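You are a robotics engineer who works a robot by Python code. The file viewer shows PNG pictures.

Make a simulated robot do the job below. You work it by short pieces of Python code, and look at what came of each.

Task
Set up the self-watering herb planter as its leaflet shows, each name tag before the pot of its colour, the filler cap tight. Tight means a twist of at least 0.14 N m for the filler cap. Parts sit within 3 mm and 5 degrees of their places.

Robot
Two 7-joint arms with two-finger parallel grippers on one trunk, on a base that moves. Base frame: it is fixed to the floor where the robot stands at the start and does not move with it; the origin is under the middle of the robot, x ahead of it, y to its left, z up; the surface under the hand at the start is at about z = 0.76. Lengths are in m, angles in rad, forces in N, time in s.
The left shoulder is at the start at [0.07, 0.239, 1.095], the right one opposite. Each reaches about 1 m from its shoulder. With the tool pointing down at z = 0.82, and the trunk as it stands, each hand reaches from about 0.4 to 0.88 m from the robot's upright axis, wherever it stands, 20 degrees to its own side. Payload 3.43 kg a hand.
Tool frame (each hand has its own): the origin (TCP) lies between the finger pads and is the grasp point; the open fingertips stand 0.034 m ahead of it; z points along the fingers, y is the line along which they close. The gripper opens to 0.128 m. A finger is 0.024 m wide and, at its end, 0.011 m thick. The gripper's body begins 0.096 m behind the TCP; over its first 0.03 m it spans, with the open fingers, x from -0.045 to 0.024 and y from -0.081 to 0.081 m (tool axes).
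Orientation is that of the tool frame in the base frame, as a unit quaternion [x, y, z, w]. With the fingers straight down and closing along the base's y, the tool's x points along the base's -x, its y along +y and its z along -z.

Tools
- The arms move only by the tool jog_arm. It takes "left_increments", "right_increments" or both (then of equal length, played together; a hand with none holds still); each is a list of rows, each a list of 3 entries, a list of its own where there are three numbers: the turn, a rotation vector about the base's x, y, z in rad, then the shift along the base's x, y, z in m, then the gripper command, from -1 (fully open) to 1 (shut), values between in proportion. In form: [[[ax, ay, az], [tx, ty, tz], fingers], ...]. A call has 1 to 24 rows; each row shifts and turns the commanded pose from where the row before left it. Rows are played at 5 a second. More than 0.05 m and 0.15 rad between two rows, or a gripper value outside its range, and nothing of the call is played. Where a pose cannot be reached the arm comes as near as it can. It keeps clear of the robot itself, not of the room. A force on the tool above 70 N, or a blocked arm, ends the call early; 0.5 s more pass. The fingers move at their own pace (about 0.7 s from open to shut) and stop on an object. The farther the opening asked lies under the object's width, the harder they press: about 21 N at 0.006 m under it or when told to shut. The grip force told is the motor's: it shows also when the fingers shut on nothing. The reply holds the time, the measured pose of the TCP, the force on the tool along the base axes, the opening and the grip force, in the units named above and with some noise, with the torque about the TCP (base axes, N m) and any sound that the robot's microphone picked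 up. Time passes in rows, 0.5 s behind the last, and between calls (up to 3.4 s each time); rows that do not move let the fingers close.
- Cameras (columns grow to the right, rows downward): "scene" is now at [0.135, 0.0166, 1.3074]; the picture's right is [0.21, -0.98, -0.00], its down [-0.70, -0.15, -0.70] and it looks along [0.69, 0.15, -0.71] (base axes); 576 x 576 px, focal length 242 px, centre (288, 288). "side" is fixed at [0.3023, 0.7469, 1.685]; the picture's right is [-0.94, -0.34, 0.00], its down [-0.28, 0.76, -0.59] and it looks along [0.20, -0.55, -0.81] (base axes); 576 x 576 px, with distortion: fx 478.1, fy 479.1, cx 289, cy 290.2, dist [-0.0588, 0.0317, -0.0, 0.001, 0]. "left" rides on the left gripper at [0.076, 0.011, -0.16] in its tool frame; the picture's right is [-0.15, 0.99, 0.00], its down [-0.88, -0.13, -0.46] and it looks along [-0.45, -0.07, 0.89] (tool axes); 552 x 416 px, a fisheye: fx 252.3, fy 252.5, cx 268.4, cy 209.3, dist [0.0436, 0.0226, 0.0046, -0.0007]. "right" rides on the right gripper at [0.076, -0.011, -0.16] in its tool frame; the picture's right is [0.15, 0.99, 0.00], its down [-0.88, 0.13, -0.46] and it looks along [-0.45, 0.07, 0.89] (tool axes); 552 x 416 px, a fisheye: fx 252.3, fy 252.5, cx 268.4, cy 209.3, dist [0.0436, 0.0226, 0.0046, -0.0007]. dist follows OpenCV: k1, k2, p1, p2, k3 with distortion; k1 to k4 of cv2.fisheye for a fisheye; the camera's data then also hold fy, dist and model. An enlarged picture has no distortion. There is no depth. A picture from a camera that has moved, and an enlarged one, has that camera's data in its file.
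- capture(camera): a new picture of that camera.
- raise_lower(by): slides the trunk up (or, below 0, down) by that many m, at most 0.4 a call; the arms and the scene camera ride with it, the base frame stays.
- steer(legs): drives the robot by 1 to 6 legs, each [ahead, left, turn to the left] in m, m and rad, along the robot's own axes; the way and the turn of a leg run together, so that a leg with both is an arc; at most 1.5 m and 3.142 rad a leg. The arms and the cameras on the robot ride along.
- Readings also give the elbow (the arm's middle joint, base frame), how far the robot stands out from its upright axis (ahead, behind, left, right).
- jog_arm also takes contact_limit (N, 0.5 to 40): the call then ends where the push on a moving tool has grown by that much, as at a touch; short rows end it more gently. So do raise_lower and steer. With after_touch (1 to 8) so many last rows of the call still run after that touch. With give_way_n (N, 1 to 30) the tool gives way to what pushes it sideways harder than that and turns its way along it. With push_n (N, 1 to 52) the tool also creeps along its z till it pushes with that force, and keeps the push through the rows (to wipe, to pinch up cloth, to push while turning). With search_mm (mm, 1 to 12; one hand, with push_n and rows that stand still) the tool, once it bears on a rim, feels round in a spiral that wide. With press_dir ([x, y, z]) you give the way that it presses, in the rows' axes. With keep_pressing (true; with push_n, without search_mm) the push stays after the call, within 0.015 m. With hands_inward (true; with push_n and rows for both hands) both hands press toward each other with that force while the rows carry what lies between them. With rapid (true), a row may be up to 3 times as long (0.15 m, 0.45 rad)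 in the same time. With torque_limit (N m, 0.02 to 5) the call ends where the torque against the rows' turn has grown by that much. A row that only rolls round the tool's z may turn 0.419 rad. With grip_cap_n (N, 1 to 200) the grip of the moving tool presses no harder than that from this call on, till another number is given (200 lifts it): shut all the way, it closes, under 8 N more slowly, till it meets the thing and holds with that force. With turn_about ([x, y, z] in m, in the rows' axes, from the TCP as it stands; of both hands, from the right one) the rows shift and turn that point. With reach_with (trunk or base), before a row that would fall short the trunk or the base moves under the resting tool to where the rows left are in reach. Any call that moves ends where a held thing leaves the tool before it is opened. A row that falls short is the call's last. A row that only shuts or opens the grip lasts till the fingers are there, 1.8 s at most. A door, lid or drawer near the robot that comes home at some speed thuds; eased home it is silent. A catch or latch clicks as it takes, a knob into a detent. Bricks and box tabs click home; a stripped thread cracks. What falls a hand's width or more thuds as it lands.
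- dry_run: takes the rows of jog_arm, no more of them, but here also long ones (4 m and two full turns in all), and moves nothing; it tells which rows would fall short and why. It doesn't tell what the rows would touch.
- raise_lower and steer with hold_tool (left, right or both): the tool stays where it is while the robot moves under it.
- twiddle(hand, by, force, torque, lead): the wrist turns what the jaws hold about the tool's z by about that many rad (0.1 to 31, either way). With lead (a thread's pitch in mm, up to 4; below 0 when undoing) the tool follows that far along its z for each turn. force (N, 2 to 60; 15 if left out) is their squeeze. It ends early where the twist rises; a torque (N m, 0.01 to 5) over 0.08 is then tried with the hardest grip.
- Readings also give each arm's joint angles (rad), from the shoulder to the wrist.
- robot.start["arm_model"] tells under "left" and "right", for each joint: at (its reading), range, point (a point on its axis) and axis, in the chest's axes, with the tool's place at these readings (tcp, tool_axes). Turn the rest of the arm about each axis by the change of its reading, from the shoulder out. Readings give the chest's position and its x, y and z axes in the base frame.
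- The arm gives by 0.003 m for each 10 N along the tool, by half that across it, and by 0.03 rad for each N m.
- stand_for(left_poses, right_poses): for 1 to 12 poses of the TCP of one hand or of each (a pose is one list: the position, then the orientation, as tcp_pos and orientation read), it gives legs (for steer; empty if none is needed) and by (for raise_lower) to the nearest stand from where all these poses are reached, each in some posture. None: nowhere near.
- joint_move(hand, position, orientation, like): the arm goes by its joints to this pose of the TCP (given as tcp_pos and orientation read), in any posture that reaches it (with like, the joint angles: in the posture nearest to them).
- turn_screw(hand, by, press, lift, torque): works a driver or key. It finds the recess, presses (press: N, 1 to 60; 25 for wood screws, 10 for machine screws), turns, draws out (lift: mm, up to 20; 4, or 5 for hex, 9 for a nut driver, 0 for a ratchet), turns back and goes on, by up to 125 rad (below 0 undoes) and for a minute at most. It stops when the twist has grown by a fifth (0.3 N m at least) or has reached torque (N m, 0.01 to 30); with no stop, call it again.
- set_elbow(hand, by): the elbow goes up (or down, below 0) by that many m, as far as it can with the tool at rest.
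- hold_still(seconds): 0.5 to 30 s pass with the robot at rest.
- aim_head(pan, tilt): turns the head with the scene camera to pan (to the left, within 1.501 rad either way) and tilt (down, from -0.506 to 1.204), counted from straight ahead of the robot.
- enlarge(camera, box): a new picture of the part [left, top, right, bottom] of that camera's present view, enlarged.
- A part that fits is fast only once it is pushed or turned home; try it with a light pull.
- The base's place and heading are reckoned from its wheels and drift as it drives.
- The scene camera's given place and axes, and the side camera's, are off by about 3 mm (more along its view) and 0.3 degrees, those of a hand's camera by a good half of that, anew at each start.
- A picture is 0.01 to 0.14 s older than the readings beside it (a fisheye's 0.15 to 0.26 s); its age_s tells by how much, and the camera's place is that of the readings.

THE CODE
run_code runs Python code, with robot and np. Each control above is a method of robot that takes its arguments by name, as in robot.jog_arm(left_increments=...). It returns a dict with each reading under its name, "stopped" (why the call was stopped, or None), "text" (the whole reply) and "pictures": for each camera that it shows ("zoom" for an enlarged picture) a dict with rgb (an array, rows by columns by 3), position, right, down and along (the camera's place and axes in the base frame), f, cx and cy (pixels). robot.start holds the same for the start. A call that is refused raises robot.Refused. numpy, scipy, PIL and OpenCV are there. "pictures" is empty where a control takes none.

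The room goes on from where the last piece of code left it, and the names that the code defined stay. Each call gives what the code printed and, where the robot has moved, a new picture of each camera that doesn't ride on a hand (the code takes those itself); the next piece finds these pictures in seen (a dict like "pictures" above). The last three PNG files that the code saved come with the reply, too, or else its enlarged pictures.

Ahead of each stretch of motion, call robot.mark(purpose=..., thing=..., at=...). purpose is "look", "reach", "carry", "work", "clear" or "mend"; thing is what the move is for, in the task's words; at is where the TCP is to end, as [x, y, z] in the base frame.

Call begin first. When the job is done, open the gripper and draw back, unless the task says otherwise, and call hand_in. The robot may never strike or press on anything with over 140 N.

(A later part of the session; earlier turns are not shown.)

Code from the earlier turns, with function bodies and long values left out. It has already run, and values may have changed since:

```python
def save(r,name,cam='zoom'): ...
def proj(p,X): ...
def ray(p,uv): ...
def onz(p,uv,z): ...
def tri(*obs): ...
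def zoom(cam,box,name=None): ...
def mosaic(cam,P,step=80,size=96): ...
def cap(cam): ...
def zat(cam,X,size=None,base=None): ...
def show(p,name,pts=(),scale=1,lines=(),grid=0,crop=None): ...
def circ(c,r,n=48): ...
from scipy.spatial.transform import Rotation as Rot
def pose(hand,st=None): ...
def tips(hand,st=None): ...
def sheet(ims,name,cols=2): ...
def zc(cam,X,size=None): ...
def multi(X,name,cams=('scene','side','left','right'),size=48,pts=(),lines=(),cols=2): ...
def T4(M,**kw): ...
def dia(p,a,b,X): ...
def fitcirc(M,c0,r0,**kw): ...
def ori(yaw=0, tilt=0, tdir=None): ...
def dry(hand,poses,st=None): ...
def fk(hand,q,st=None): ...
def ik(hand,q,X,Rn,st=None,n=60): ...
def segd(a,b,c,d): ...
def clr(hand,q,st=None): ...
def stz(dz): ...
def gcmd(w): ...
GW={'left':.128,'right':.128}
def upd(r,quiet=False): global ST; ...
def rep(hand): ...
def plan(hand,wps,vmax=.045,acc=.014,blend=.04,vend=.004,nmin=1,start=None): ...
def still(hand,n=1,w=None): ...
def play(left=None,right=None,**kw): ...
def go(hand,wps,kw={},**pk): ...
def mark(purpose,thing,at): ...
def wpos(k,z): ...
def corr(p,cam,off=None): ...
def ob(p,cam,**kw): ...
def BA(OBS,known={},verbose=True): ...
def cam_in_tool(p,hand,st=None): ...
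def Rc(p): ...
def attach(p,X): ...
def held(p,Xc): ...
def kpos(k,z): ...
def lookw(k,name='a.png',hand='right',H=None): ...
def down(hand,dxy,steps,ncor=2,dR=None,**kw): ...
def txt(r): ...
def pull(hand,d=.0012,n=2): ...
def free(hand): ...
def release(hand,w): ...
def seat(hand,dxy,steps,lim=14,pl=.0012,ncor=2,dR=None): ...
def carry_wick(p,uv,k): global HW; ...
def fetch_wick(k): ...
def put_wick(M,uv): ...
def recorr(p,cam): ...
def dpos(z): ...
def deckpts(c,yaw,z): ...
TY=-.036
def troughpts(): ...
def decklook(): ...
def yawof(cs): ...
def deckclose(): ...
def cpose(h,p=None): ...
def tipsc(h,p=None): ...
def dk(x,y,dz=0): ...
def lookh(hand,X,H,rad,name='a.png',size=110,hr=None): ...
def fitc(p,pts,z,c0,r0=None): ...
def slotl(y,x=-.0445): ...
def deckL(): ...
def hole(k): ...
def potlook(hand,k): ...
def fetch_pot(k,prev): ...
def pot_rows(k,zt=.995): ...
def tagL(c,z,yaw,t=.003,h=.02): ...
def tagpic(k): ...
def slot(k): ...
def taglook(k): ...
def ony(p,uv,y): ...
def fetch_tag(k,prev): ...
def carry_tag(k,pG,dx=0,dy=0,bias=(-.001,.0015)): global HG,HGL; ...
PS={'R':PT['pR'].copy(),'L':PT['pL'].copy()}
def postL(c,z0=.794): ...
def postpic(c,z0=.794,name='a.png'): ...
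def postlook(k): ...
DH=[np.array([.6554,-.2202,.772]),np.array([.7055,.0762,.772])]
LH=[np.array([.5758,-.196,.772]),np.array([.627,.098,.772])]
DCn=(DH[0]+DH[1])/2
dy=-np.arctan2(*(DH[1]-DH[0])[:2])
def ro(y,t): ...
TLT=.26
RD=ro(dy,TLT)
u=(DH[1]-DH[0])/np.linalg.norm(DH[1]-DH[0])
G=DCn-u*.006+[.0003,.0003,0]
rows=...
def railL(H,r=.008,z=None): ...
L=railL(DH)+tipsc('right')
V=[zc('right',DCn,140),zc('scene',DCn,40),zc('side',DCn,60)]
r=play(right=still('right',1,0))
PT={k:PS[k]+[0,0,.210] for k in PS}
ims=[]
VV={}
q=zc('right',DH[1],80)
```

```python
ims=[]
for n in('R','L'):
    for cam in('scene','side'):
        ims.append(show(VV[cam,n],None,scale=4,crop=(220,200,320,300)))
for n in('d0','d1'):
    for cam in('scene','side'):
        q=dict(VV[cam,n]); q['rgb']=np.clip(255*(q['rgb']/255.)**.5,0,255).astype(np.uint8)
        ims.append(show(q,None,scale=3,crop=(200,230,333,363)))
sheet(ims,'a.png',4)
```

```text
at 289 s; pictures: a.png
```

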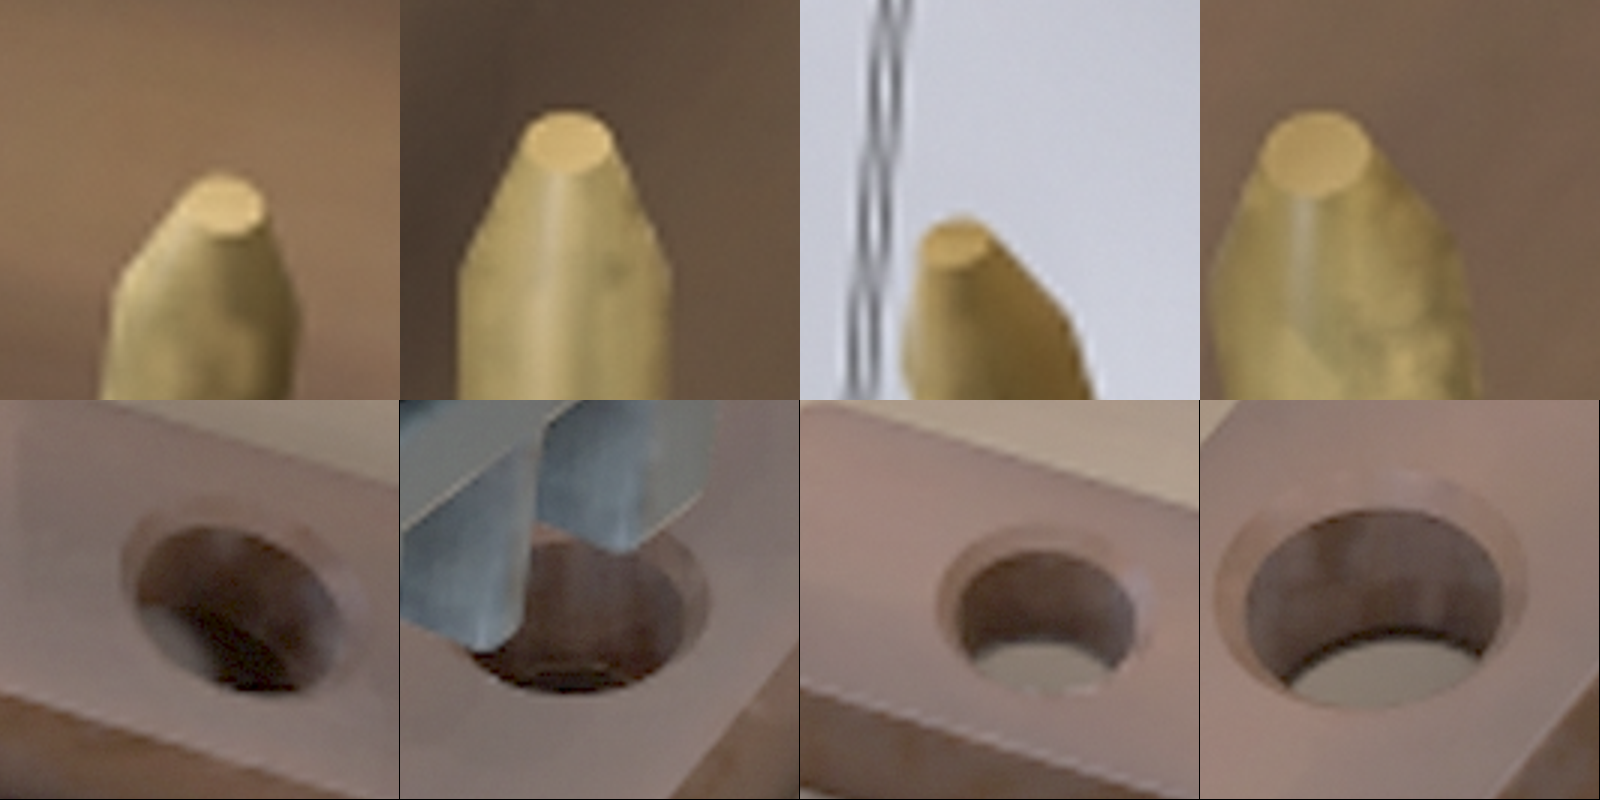

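```python
def c4(x,y,i): return (220+(x-400*i)/4,200+y/4)
def c3(x,y,i): return (200+(x-400*i)/3,230+(y-400)/3)
TR,e1=tri((VV['scene','R'],c4(224,205,0)),(VV['side','R'],c4(568,143,1)))
TL,e2=tri((VV['scene','L'],c4(956,242,2)),(VV['side','L'],c4(1317,154,3)))
d0,e3=tri((VV['scene','d0'],c3(243,596,0)),(VV['side','d0'],c3(574,600,1)))
d1,e4=tri((VV['scene','d1'],c3(1044,608,2)),(VV['side','d1'],c3(1372,590,3)))
print(TR,e1,TL,e2,np.linalg.norm(TL-TR),-np.arctan2(*(TL-TR)[:2]))
print(d0,e3,d1,e4,np.linalg.norm(d1-d0),-np.arctan2(*(d1-d0)[:2]))
print(onz(VV['right','d1'],(274,155),d1[2]))
print(cpose('right'))
```

```text
[0.5492 0.0147 1.03  ] [0. 0.] [0.56   0.3145 1.0296] [0.0001 0.0001] 0.30001662912670923 -0.035977442225341515
[ 0.6568 -0.2204  0.7727] [0.0004 0.0004] [0.7068 0.0754 0.7721] [0.0002 0.0002] 0.299990200224573 -0.1677560699571267
[0.7062 0.0784 0.7721]
(array([ 0.6794, -0.0763,  0.7983]), array([[ 0.1612,  0.9859,  0.0441],
       [ 0.9514, -0.1671,  0.2588],
       [ 0.2626,  0.0003, -0.9649]]))
at 289 s; pictures: none, as the robot has not moved
```

```python
p=zc('right',d1,80); t0,Rg=cpose('right')
zt=(d0[2]+d1[2])/2; d0[2]=d1[2]=zt
HD=[attach(p,d0),attach(p,d1)]; HDup=attach(p,d1+[0,0,.1])-HD[1]
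dyaw=-np.arctan2(*(TL-TR)[:2])+np.arctan2(*(d1-d0)[:2]); Rz=Rot.from_rotvec([0,0,dyaw]).as_matrix()
Cm=(TL+TR)/2
T=Cm+[0,0,.012+.008]+Rz@(t0-(d0+d1)/2)+[.0012,0,0]; print(T,dyaw)
mark('carry','dark rail over the posts onto their lower shoulders',[T[0],T[1],.972])
Rh=Rot.from_rotvec([0,0,dyaw*.4]).as_matrix()@Rg
wp=[(t0+[0,0,.05],None,None),([.655,-.025,1.0],Rh,None),([.605,.11,1.095],Rz@Rg,None),([T[0],T[1],1.093],None,None),(T,None,None)]
rows=plan('right',wp,blend=[.025,.08,.04,.012,.01],start=(t0,Rg)); print(len(rows))
r=play(right=rows+still('right',2)); rep('right'); txt(r); print(cpose('right')[0],T)
def raillook(HD,r=.0084,dz=.012):
    p=zc('right',TL,80); H=[held(p,h) for h in HD]; print('holes',H[0],H[1],'err',H[0]-TR,H[1]-TL)
    L=railL(H,r)+[circ(TR,.0015),circ(TL,.0015),circ(np.r_[TR[:2],H[0][2]],.004),circ(np.r_[TL[:2],H[1][2]],.004)]
    V={('right','L'):p}
    for cam,sz in (('scene',30),('side',36)):
        for n,X in(('R',TR),('L',TL)): V[cam,n]=zc(cam,np.r_[X[:2],H[0][2]-.008],sz)
    sheet([show(q,None,grid=50,lines=L) for q in V.values()],'a.png',3); return V,H
V,H=raillook(HD)
```

```text
[0.554  0.1605 1.0757] 0.13177862773178517
14
right tcp [0.5574 0.162  1.0741] yaw -1.612 z [ 0.0068  0.2621 -0.965 ] F [0.2, -0.2, -0.8] T [0.02, -0.03, -0.02] w 0.0273 ff 21.2 elb [0.5003, -0.2362, 1.2525]
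left_mean force: [-0.43, -0.04, 0.1] | right_mean force: [0.03, -0.26, -0.85]
[0.5565 0.1608 1.0756] [0.554  0.1605 1.0757]
holes [0.5525 0.015  1.0498] [0.564  0.3148 1.0496] err [0.0033 0.0003 0.0198] [0.004  0.0002 0.02  ]
at 292 s; pictures: scene, side, a.png
```

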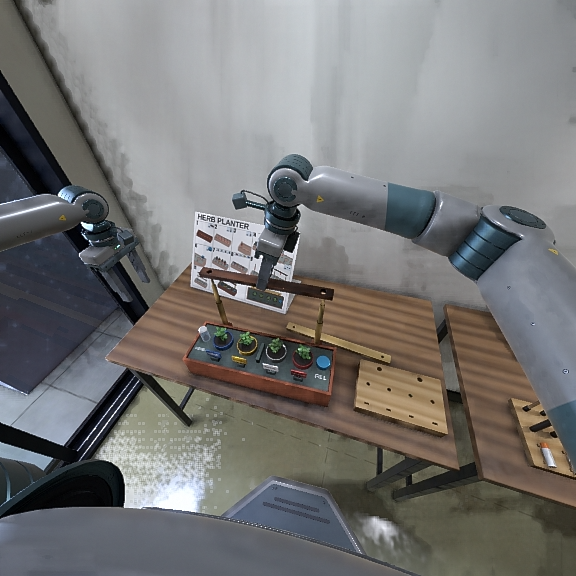

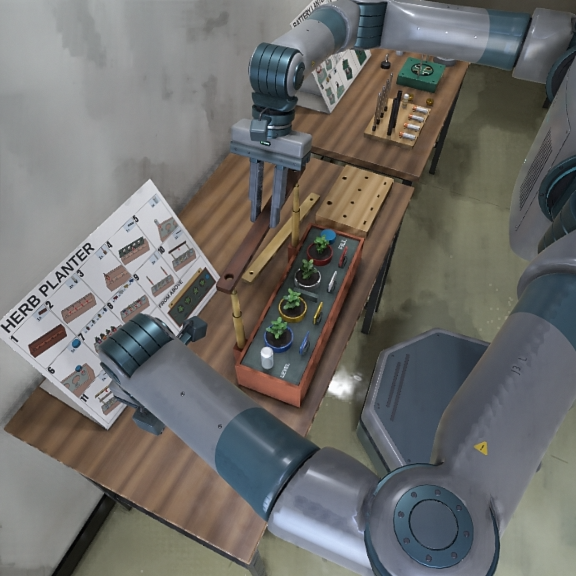

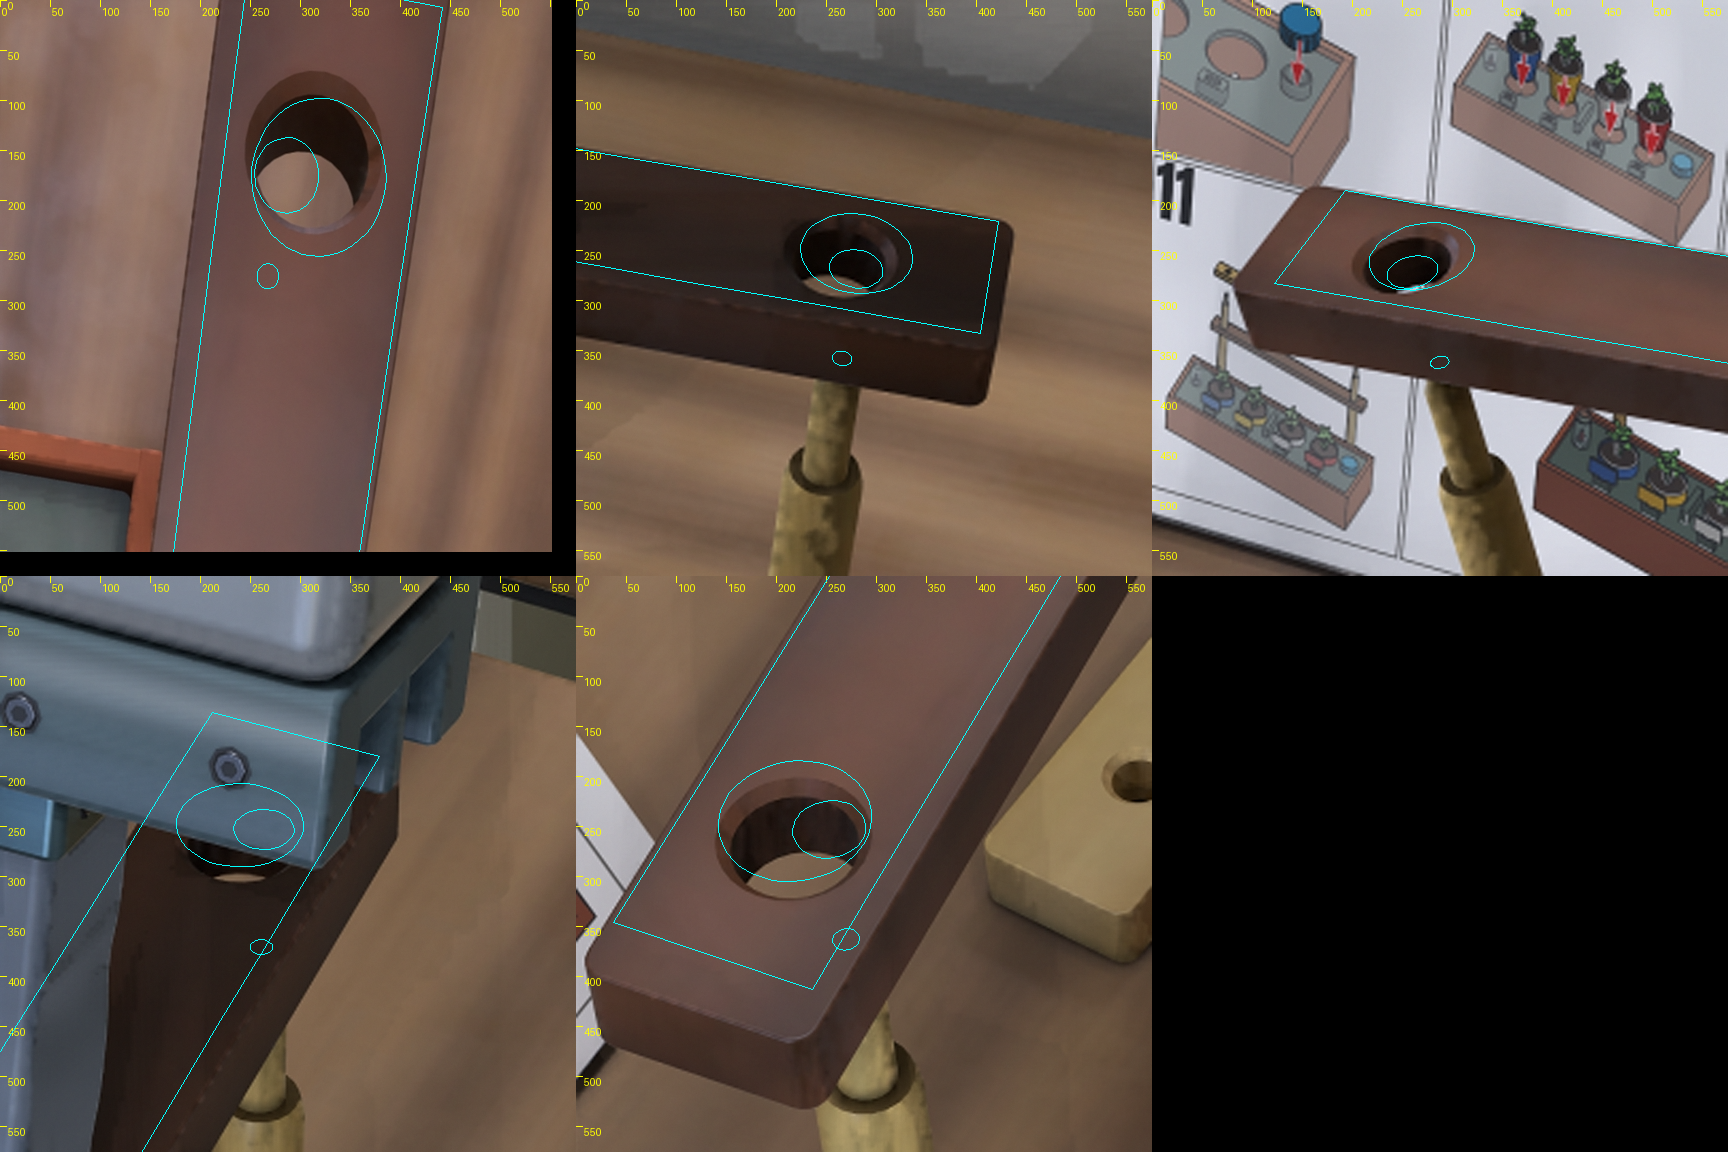

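```python
hL,e=tri((V['scene','L'],(253,259)),(V['side','L'],(216,262)))
hR,e2=tri((V['scene','R'],(263,256)),(V['side','R'],(238,265)))
print(hL-TL,e,hR-TR,e2,np.linalg.norm(hL-hR), onz(V['right','L'],(314,152),hL[2])-TL)
```

```text
[0.0032 0.0026 0.0199] [0.0003 0.0003] [0.0027 0.0028 0.0192] [0. 0.] 0.2999085435755459 [0.0031 0.0029 0.0199]
at 292 s; pictures: none, as the robot has not moved
```

```python
r=seat('right',(-.003,-.0027),[.003,.004,.005,.005,.005,.004],lim=5)
r=play(right=still('right',1))
V,H=raillook(HD)
sheet([show(q,None,grid=50) for q in V.values()],'a.png',3)
```

```text
right tcp [0.5537 0.1575 1.0479] yaw -1.608 z [ 0.0037  0.2622 -0.965 ] F [0.4, 0.2, -0.6] T [0.01, -0.02, 0.01] w 0.0273 ff 21.0 elb [0.5017, -0.2383, 1.2361]

holes [0.5488 0.0124 1.0234] [0.5607 0.3122 1.0234] err [-0.0004 -0.0023 -0.0065] [ 0.0007 -0.0023 -0.0061]
at 294 s; pictures: scene, side, a.png
```

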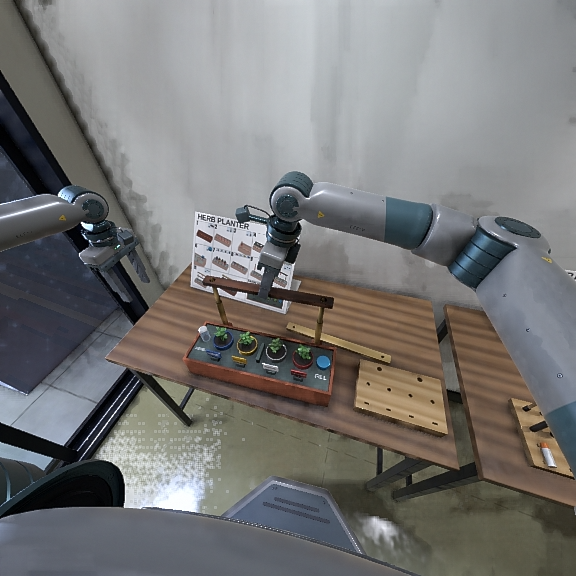

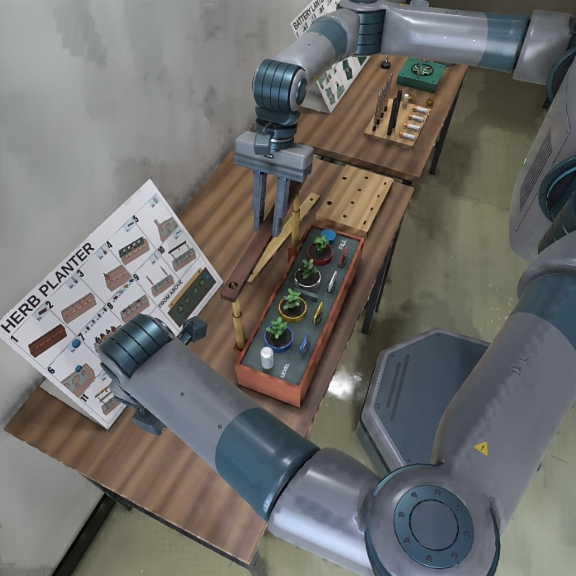

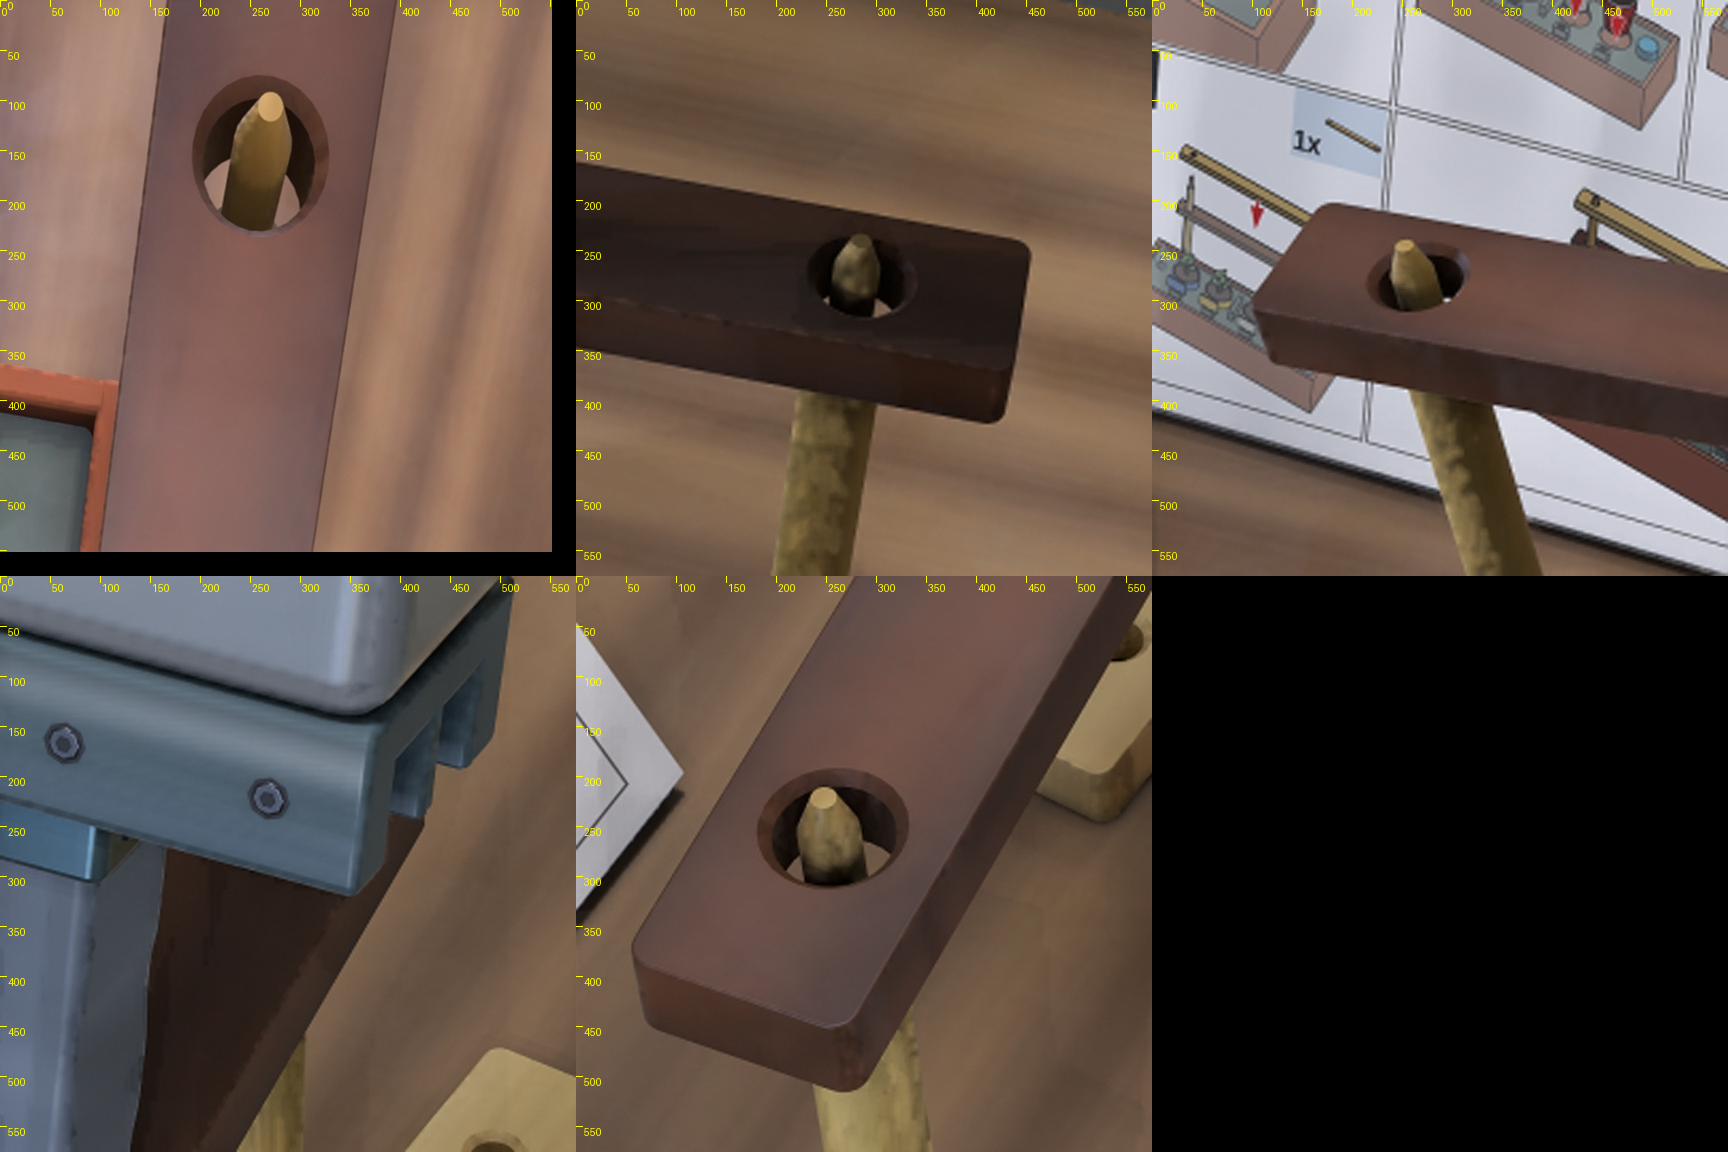

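```python
hL,e=tri((V['scene','L'],(267,276)),(V['side','L'],(257,252)))
hR=onz(V['scene','R'],(286,276),hL[2]-.0005); print(hL-TL,e,hR-TR)
cor=-((hL-TL)+(hR-TR))[:2]/2; print(cor)
cor=np.clip(cor,-.0008,.0008)
r=seat('right',cor,[.003,.004,.005]+[.005]*12+[.003,.002,.002,.002,.002],lim=10); print(r['stopped'])
V,H=raillook(HD)
sheet([show(q,None,grid=50) for q in V.values()],'a.png',3)
```

```text
[ 0.     -0.0009 -0.0068] [0.0001 0.0001] [-0.0001 -0.0009 -0.0077]
[0.     0.0009]
STOPPED: stopped in row 20 (right hand): the force on the tool changed by as much as was asked; the commanded pose now lies on the row's line, as far along as the tool got
right tcp [0.5548 0.1572 0.9718] yaw -1.607 z [ 0.0063  0.262  -0.9651] F [-0.3, -0.4, 0.2] T [-0.1, -0.01, 0.01] w 0.0273 ff 20.8 elb [0.4973, -0.2409, 1.1898]
stopped in row 20 (right hand): the force on the tool changed by as much as was asked; the commanded pose now lies on the row's line, as far along as the tool got
stopped in row 20 (right hand): the force on the tool changed by as much as was asked; the commanded pose now lies on the row's line, as far along as the tool got
holes [0.5496 0.0133 0.948 ] [0.5606 0.313  0.9474] err [ 0.0004 -0.0015 -0.082 ] [ 0.0007 -0.0015 -0.0821]
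at 299 s; pictures: scene, side, a.png
```

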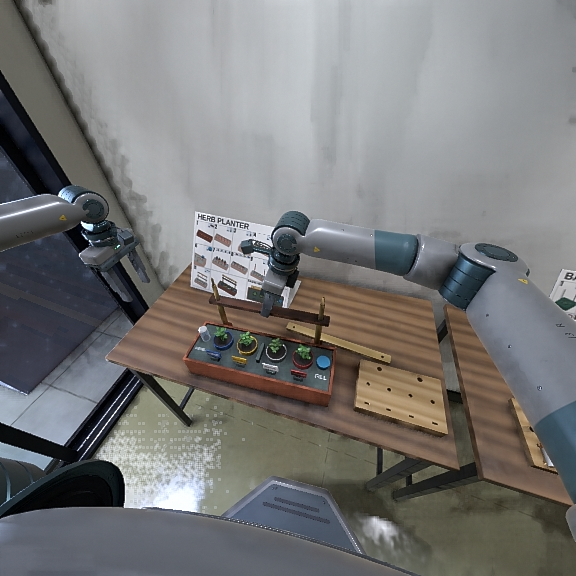

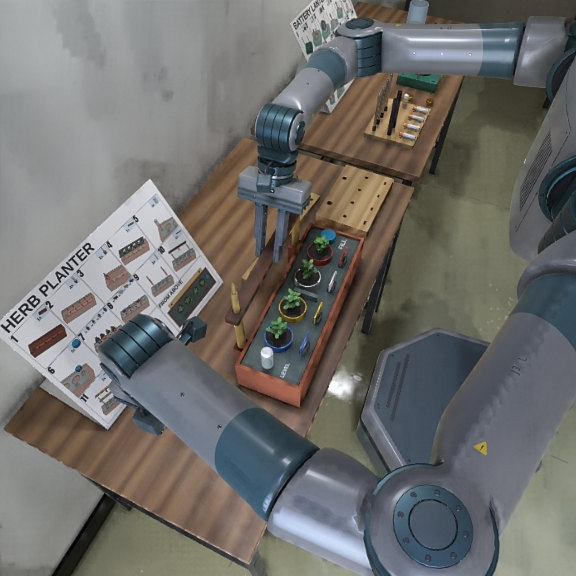

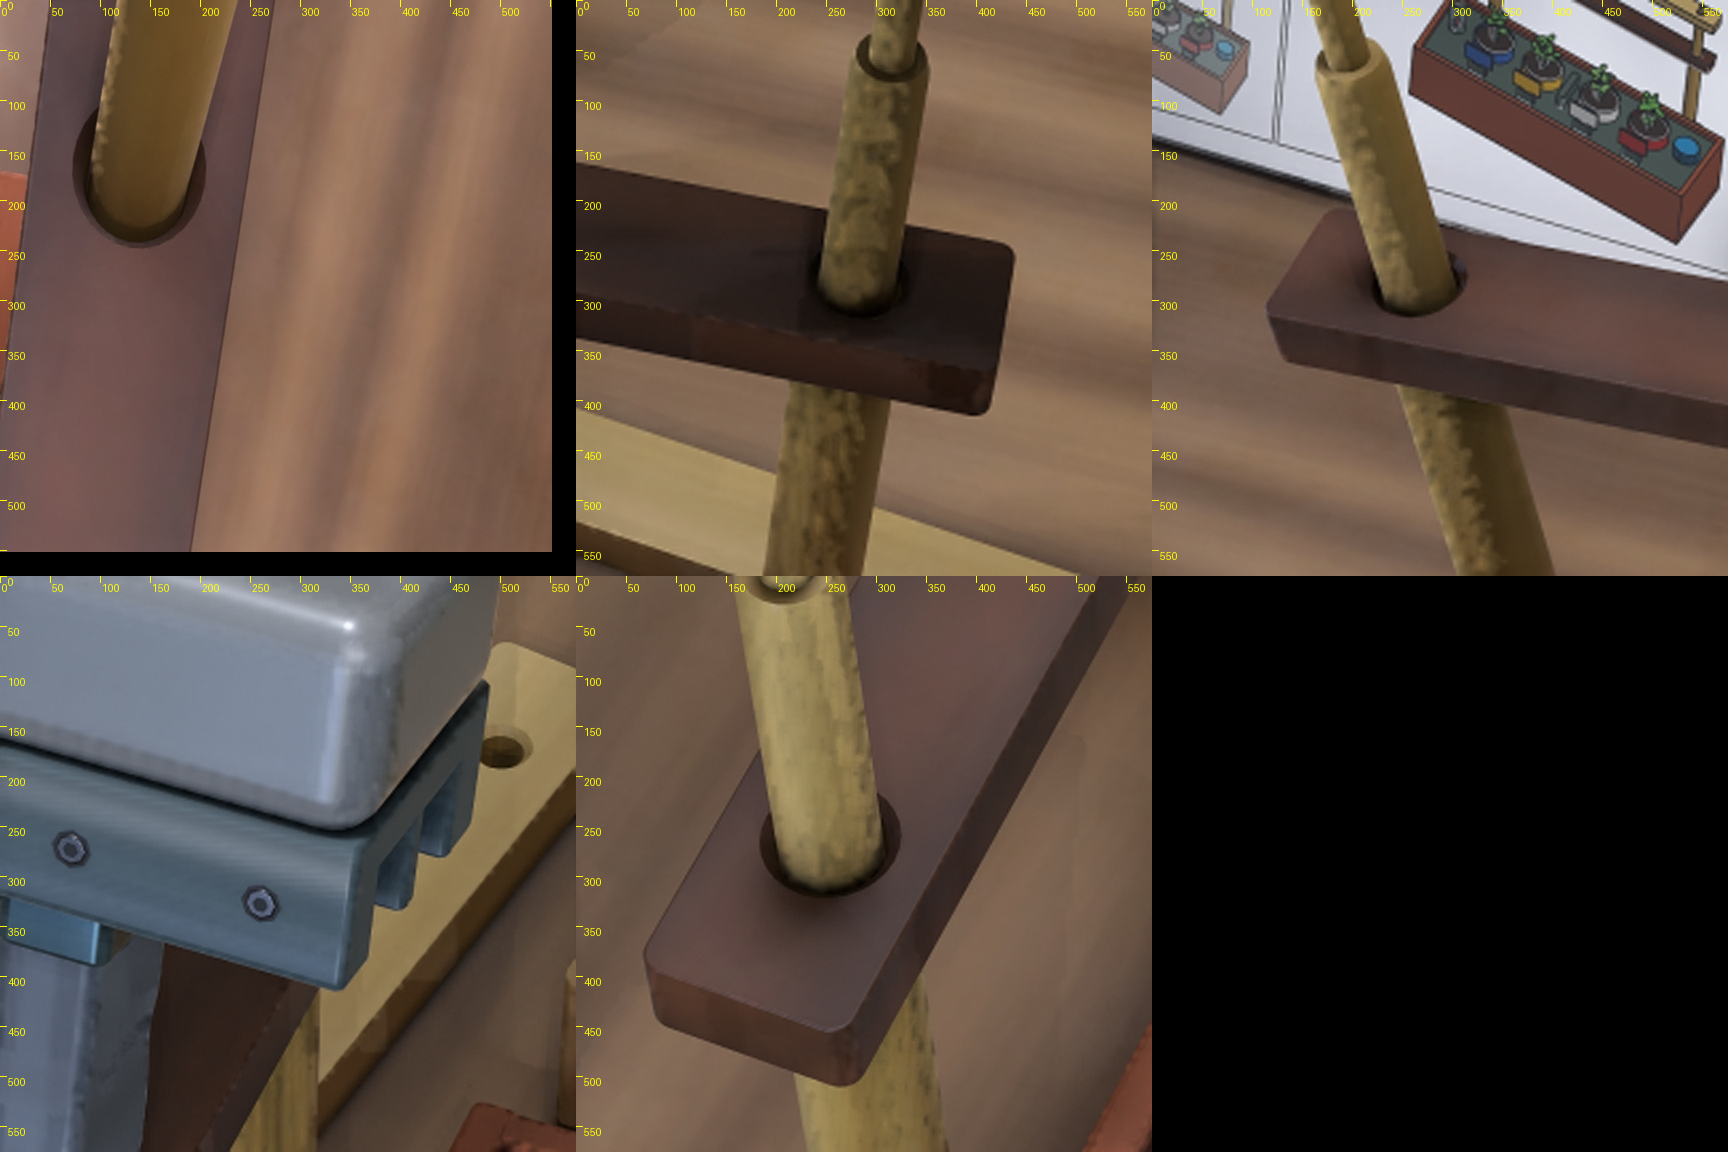

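```python
hL,e=tri((V['scene','L'],(267,278)),(V['side','L'],(254,263))); print(hL,e)
print(onz(V['scene','R'],(283,278),hL[2]),TR)
ims=[]
for k,Tt in(('R',TR),('L',TL)):
    L=postL(Tt,Tt[2]-.2105)+[circ(np.r_[Tt[:2],.9465],.0084)]
    ims.append(show(V['scene',k],None,grid=50,lines=L))
ims.append(show(V['side','L'],None,grid=50,lines=L))
q=zc('left',np.r_[TL[:2],.94],80); 
ims.append(show(q,None,grid=50,lines=L)); ims.append(show(cap('left'),None))
ims.append(show(zc('scene',np.array([.77,.16,.88]),36),None))
sheet(ims,'a.png',3)
```

```text
[0.5603 0.3142 0.9473] [0.0003 0.0003]
[0.5495 0.0143 0.9473] [0.5492 0.0147 1.03  ]
at 299 s; pictures: a.png
```

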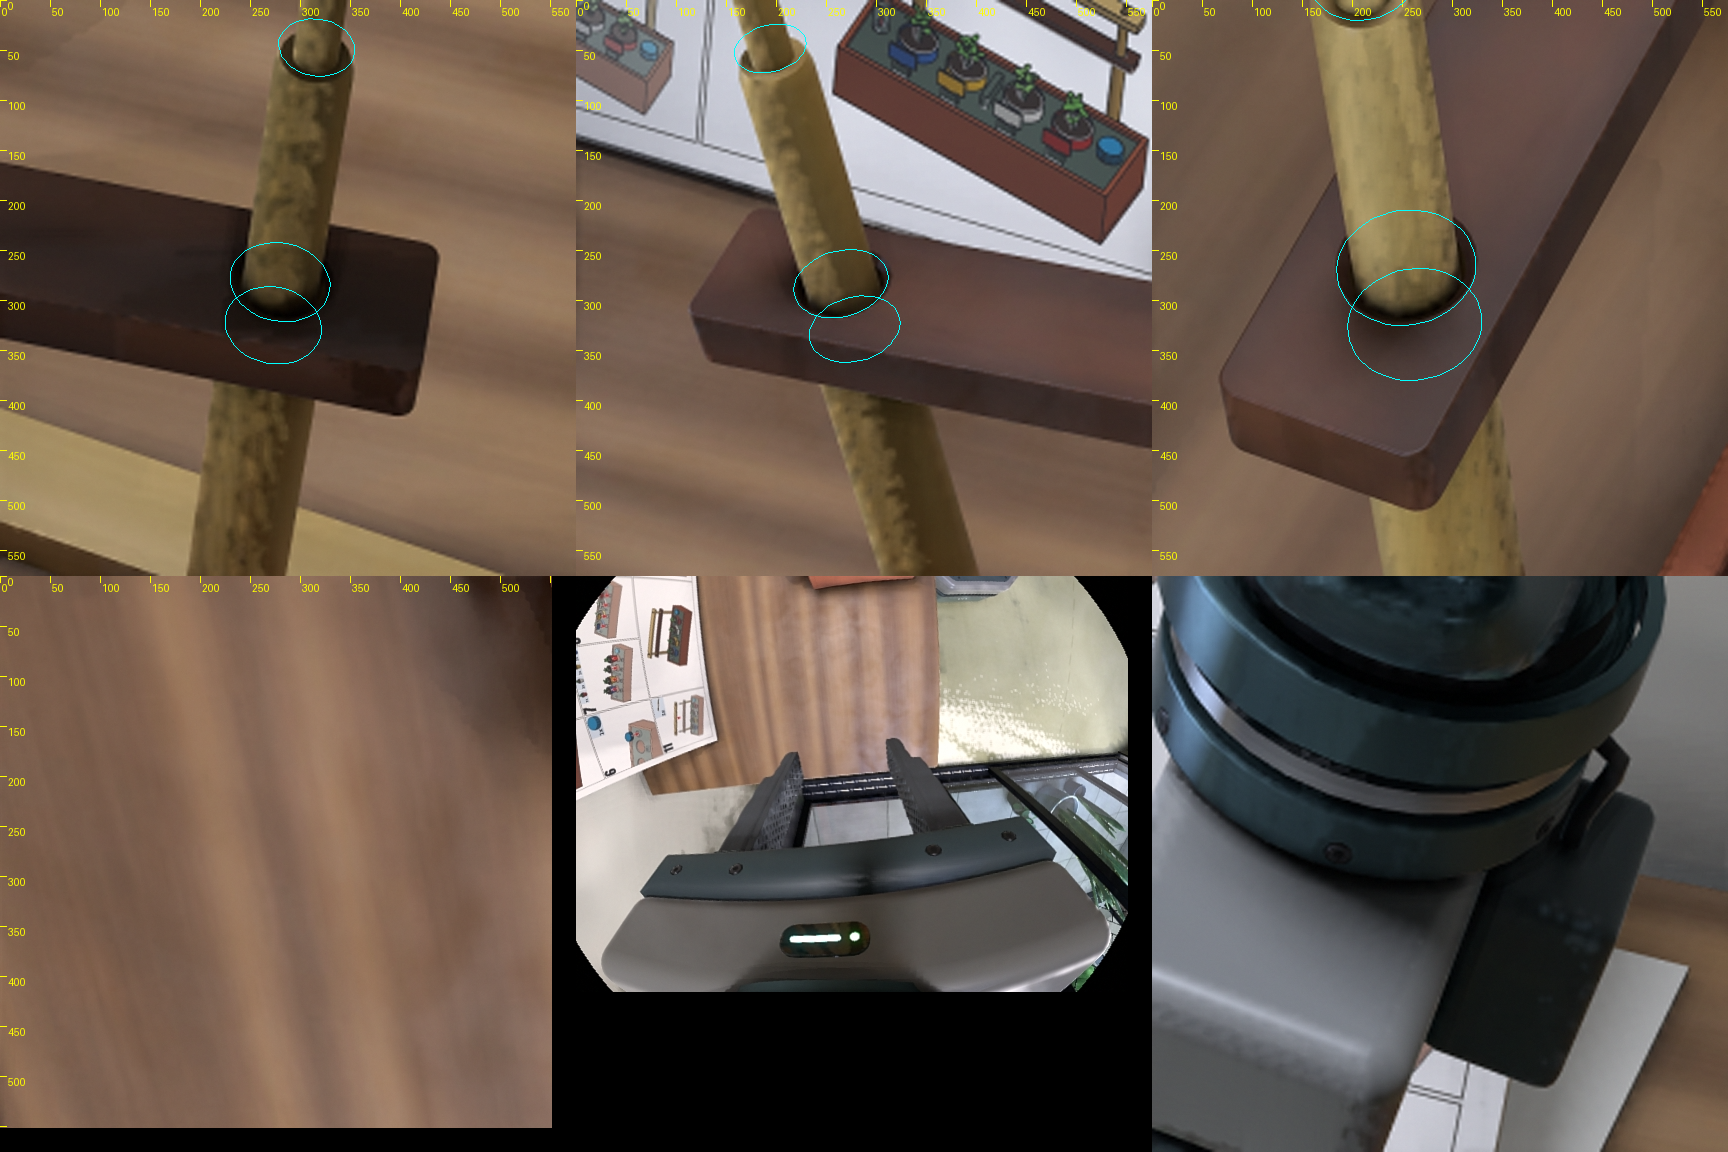

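```python
mark('work','press the dark rail home',[0.5548,0.1572,0.970])
r=seat('right',(0,0),[.003,.002,.002,.002,.001,.001],lim=20); print(r['stopped'])
V,H=raillook(HD)
ims=[]
for k,Tt in(('R',TR),('L',TL)):
    L=[circ(np.r_[Tt[:2],.9473],.0084)]
    ims.append(show(V['scene',k],None,grid=50,lines=L))
ims.append(show(V['side','L'],None,grid=50,lines=L))
sheet(ims,'a.png',3)
```

```text
STOPPED: stopped in row 6 (right hand): the force on the tool changed by as much as was asked; the commanded pose now lies on the row's line, as far along as the tool got
right tcp [0.555  0.1571 0.9715] yaw -1.610 z [ 0.0122  0.2701 -0.9627] F [0.1, 0.4, 0.6] T [0.16, 0.03, 0.01] w 0.0273 ff 20.8 elb [0.4946, -0.242, 1.1878]
stopped in row 6 (right hand): the force on the tool changed by as much as was asked; the commanded pose now lies on the row's line, as far along as the tool got
stopped in row 6 (right hand): the force on the tool changed by as much as was asked; the commanded pose now lies on the row's line, as far along as the tool got
holes [0.5507 0.014  0.9463] [0.5613 0.3138 0.9487] err [ 0.0015 -0.0007 -0.0837] [ 0.0014 -0.0007 -0.0808]
at 301 s; pictures: scene, side, a.png
```

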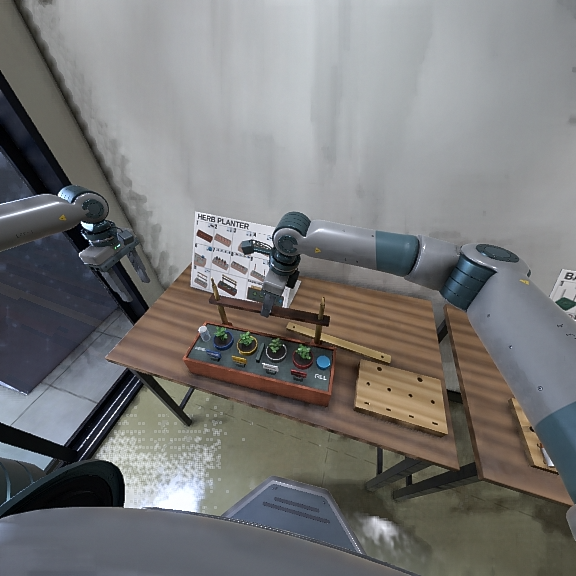

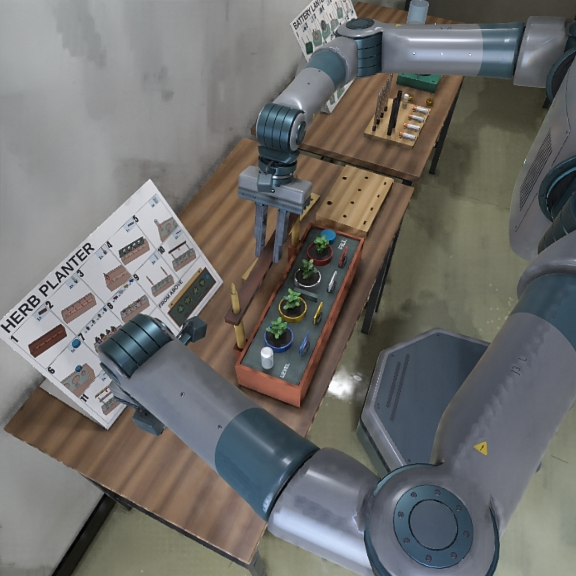

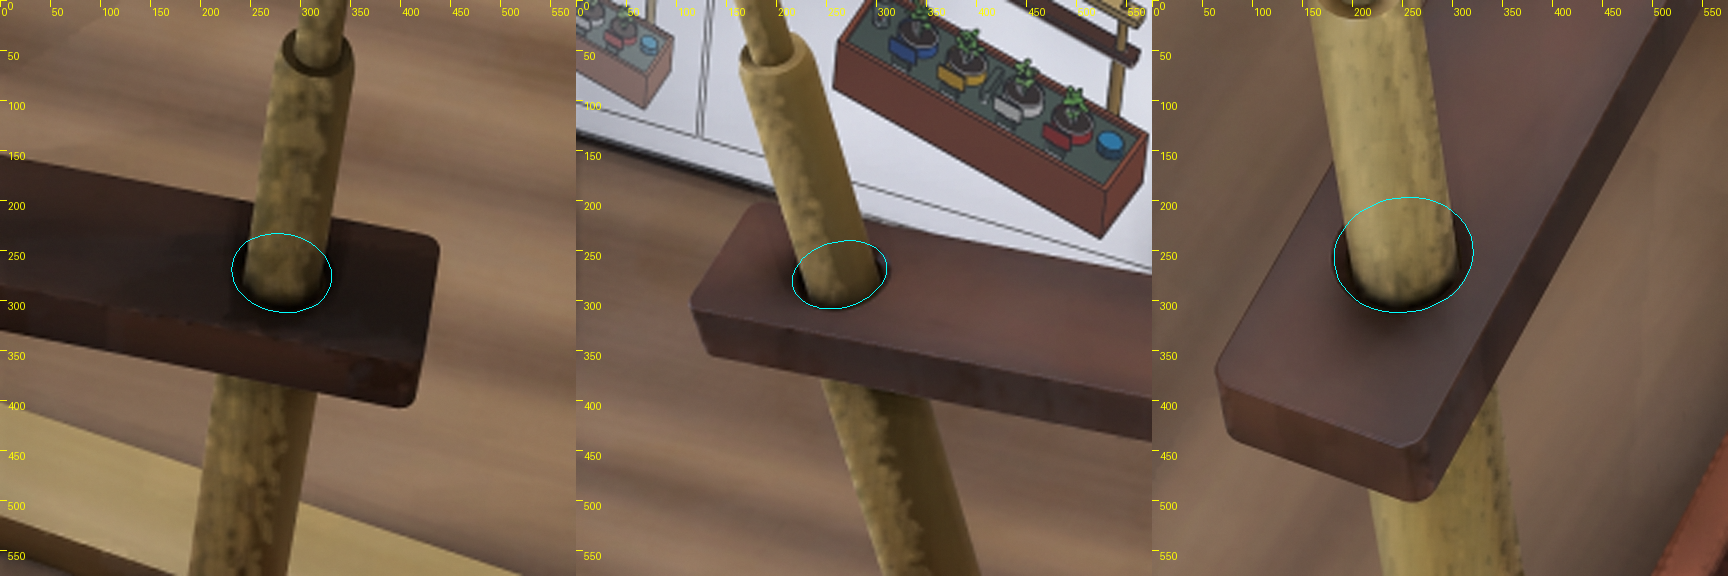

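```python
ims=[];VV={}
for n,Hh in(('l0',LH[0]),('l1',LH[1])):
    for cam,sz in(('scene',30),('side',36)):
        VV[cam,n]=zc(cam,Hh,sz); ims.append(show(VV[cam,n],None,scale=3,crop=(200,230,333,363)))
ims+= [show(VV[k],None,scale=.69) for k in VV]
sheet(ims,'a.png',4)
def obst(top=False):
    P=[]
    for Tt in(TR,TL): P+=[(np.r_[Tt[:2],z],.0085 if z<.935 else .0065) for z in np.arange(.82,1.031,.005)]
    uu=(TL-TR)/.3; uu[2]=0; nn=np.cross(uu,[0,0,1])
    for zs in ([.935,.947],[1.005,1.017])[:2 if top else 1]:
        P+=[(np.r_[(TR+uu*s+nn*w)[:2],z],0) for s in np.arange(-.02,.3201,.005) for w in(-.014,0,.014) for z in zs]
    return np.array([p for p,_ in P]),np.array([r for _,r in P])
def sweep(rows,start,w=.05,top=False):
    t,R=start; t=t.copy(); P,rr=obst(top); out=[]
    B={'body':([-.05,-.085,-.2],[.035,.085,-.096]),'cam':([.03,-.038,-.2],[.108,.016,-.14]),'f1':([-.014,w/2,-.096],[.014,w/2+.022,.034]),'f2':([-.014,-w/2-.022,-.096],[.014,-w/2,.034])}
    for a,d,g in rows:
        m={k:9 for k in B}
        for _ in range(5):
            t=t+np.array(d)/5; R=Rot.from_rotvec(np.array(a)/5).as_matrix()@R; Q=(P-t)@R
            for k,(lo,hi) in B.items(): m[k]=min(m[k],(np.linalg.norm(Q-np.clip(Q,lo,hi),axis=1)-rr).min())
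        out.append(np.r_[t,list(m.values())])
    return np.array(out).round(3)
```

```text
at 301 s; pictures: a.png
```

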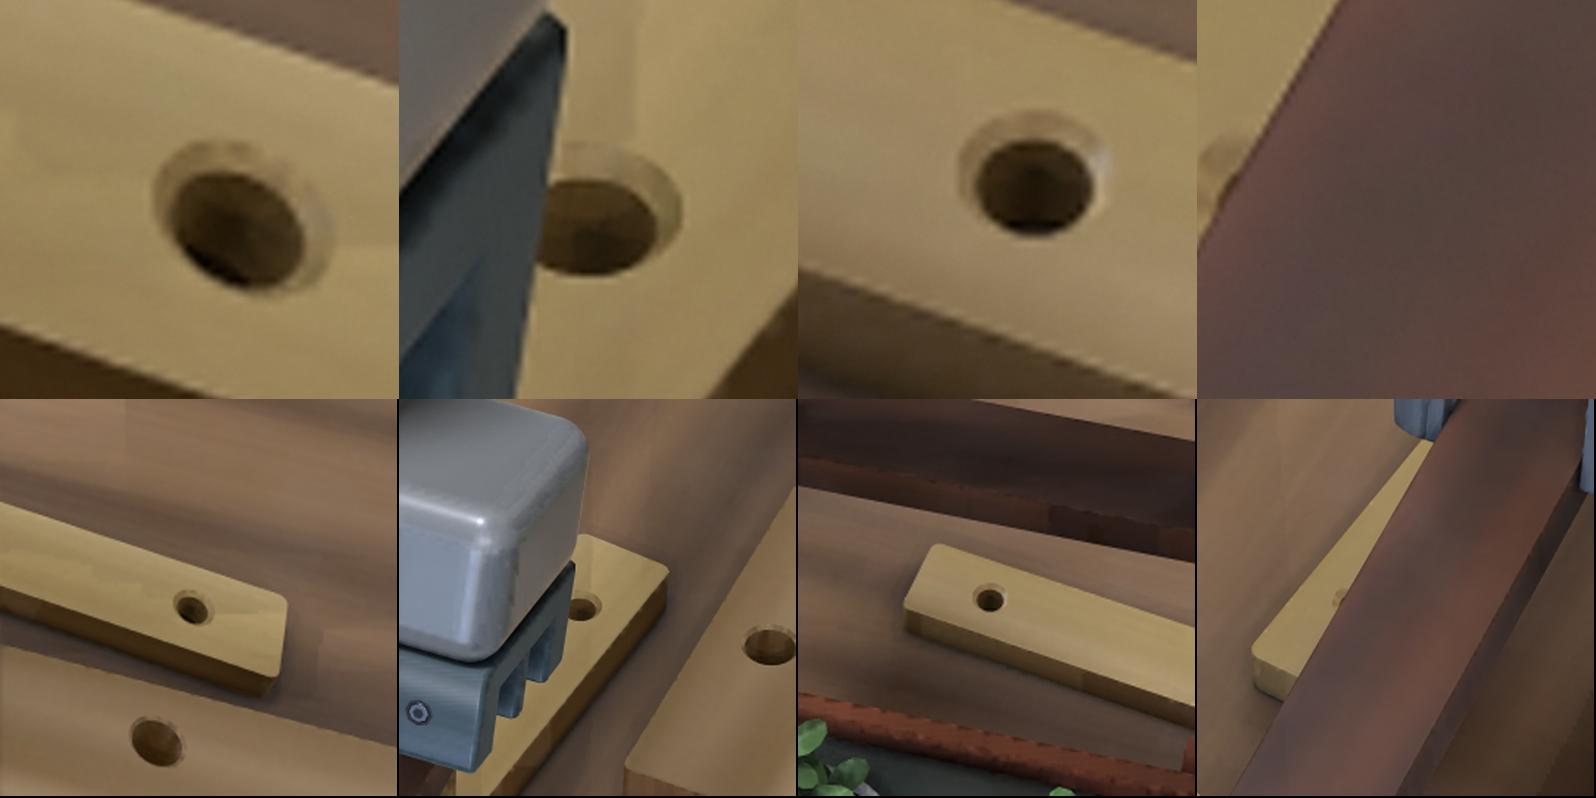

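```python
l0,e=tri((VV['scene','l0'],(200+242/3,230+218/3)),(VV['side','l0'],(200+(589-399)/3,230+209/3)))
l1=onz(VV['scene','l1'],(200+(1035-798)/3,230+174/3),.7724)
print(l0,e,l1,np.linalg.norm(l1-l0)); LH=[l0,l1]
ly=-np.arctan2(*(l1-l0)[:2]); ul=(l1-l0)/np.linalg.norm(l1-l0); print(ly)
G=(l0+l1)/2-ul*.0055; G[2]=.7975; RL=ro(ly+.002,TLT)
t0,Rg=pose('right'); GW0=GW['right']; GW['right']=.05
wp=[(t0+[0,0,.04],None,None),([.665,.11,1.015],ro(-.09,TLT),None),([.66,-.07,.92],RL,None),([G[0]+.001,G[1]-.004,.835],RL,None),(G+[0,0,.008],RL,None)]
rows=plan('right',wp,blend=[.018,.07,.07,.025,.01]); GW['right']=GW0
print(sweep(rows,(t0,Rg)))
print(sweep([[[0,0,0],[0,0,-.008],0]],(G+[0,0,.008],RL)))
```

```text
[ 0.5758 -0.196   0.7724] [0.0003 0.0003] [0.6315 0.0986 0.7724] 0.299836500701918
-0.18661946455931797
[[ 0.555  0.157  0.984  0.066  0.135  0.012  0.01 ]
 [ 0.559  0.155  1.007  0.071  0.146  0.014  0.011]
 [ 0.593  0.141  1.013  0.076  0.165  0.034  0.025]
 [ 0.631  0.122  1.013  0.067  0.161  0.065  0.029]
 [ 0.658  0.091  1.003  0.05   0.147  0.098  0.035]
 [ 0.663  0.053  0.985  0.039  0.122  0.119  0.048]
 [ 0.662  0.015  0.965  0.033  0.101  0.123  0.051]
 [ 0.661 -0.023  0.945  0.03   0.094  0.123  0.051]
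 [ 0.655 -0.055  0.918  0.031  0.084  0.125  0.053]
 [ 0.635 -0.065  0.883  0.045  0.056  0.115  0.054]
 [ 0.616 -0.061  0.854  0.033  0.035  0.101  0.043]
 [ 0.605 -0.058  0.83   0.03   0.024  0.094  0.039]
 [ 0.603 -0.055  0.814  0.03   0.021  0.092  0.039]
 [ 0.603 -0.054  0.805  0.032  0.017  0.093  0.04 ]]
[[ 0.603 -0.054  0.797  0.033  0.012  0.093  0.041]]
at 301 s; pictures: none, as the robot has not moved
```

```python
TL2=.32; RL=ro(ly+.002,TL2); G=(l0+l1)/2-ul*.0065; G[2]=.7975
mark('clear','dark rail',[.559,.155,1.01])
release('right',.05)
t0,Rg=pose('right')
mark('reach','light rail',list(G))
wp=[(t0+[0,0,.04],None,None),([.665,.11,1.015],ro(-.09,.29),None),([.66,-.07,.92],RL,None),([G[0]+.001,G[1]-.004,.835],RL,None),(G+[0,0,.008],RL,None)]
rows=plan('right',wp,blend=[.018,.07,.07,.025,.01]); print(sweep(rows,(t0,Rg)).min(0))
r=play(right=rows+still('right',1)); rep('right'); txt(r); print(cpose('right')[0],G)
L=railL(LH,.005)+tipsc('right'); Cn=(l0+l1)/2
V=[zc('right',Cn,140),zc('scene',Cn,40),zc('side',Cn+[0,0,.1],130)]
sheet([show(q,None,grid=50,lines=L) for q in V],'a.png',3)
```

```text
[ 0.554 -0.065  0.806  0.031  0.021  0.01   0.011]
right tcp [ 0.6036 -0.0557  0.8068] yaw -1.752 z [ 0.0519  0.3079 -0.95  ] F [-0.4, -0.5, -0.2] T [0.0, 0.03, 0.0] w 0.0502 ff 0.1 elb [0.4244, -0.4178, 1.0916]

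[ 0.5999 -0.0541  0.8073] [ 0.6025 -0.0551  0.7975]
at 305 s; pictures: scene, side, a.png
```

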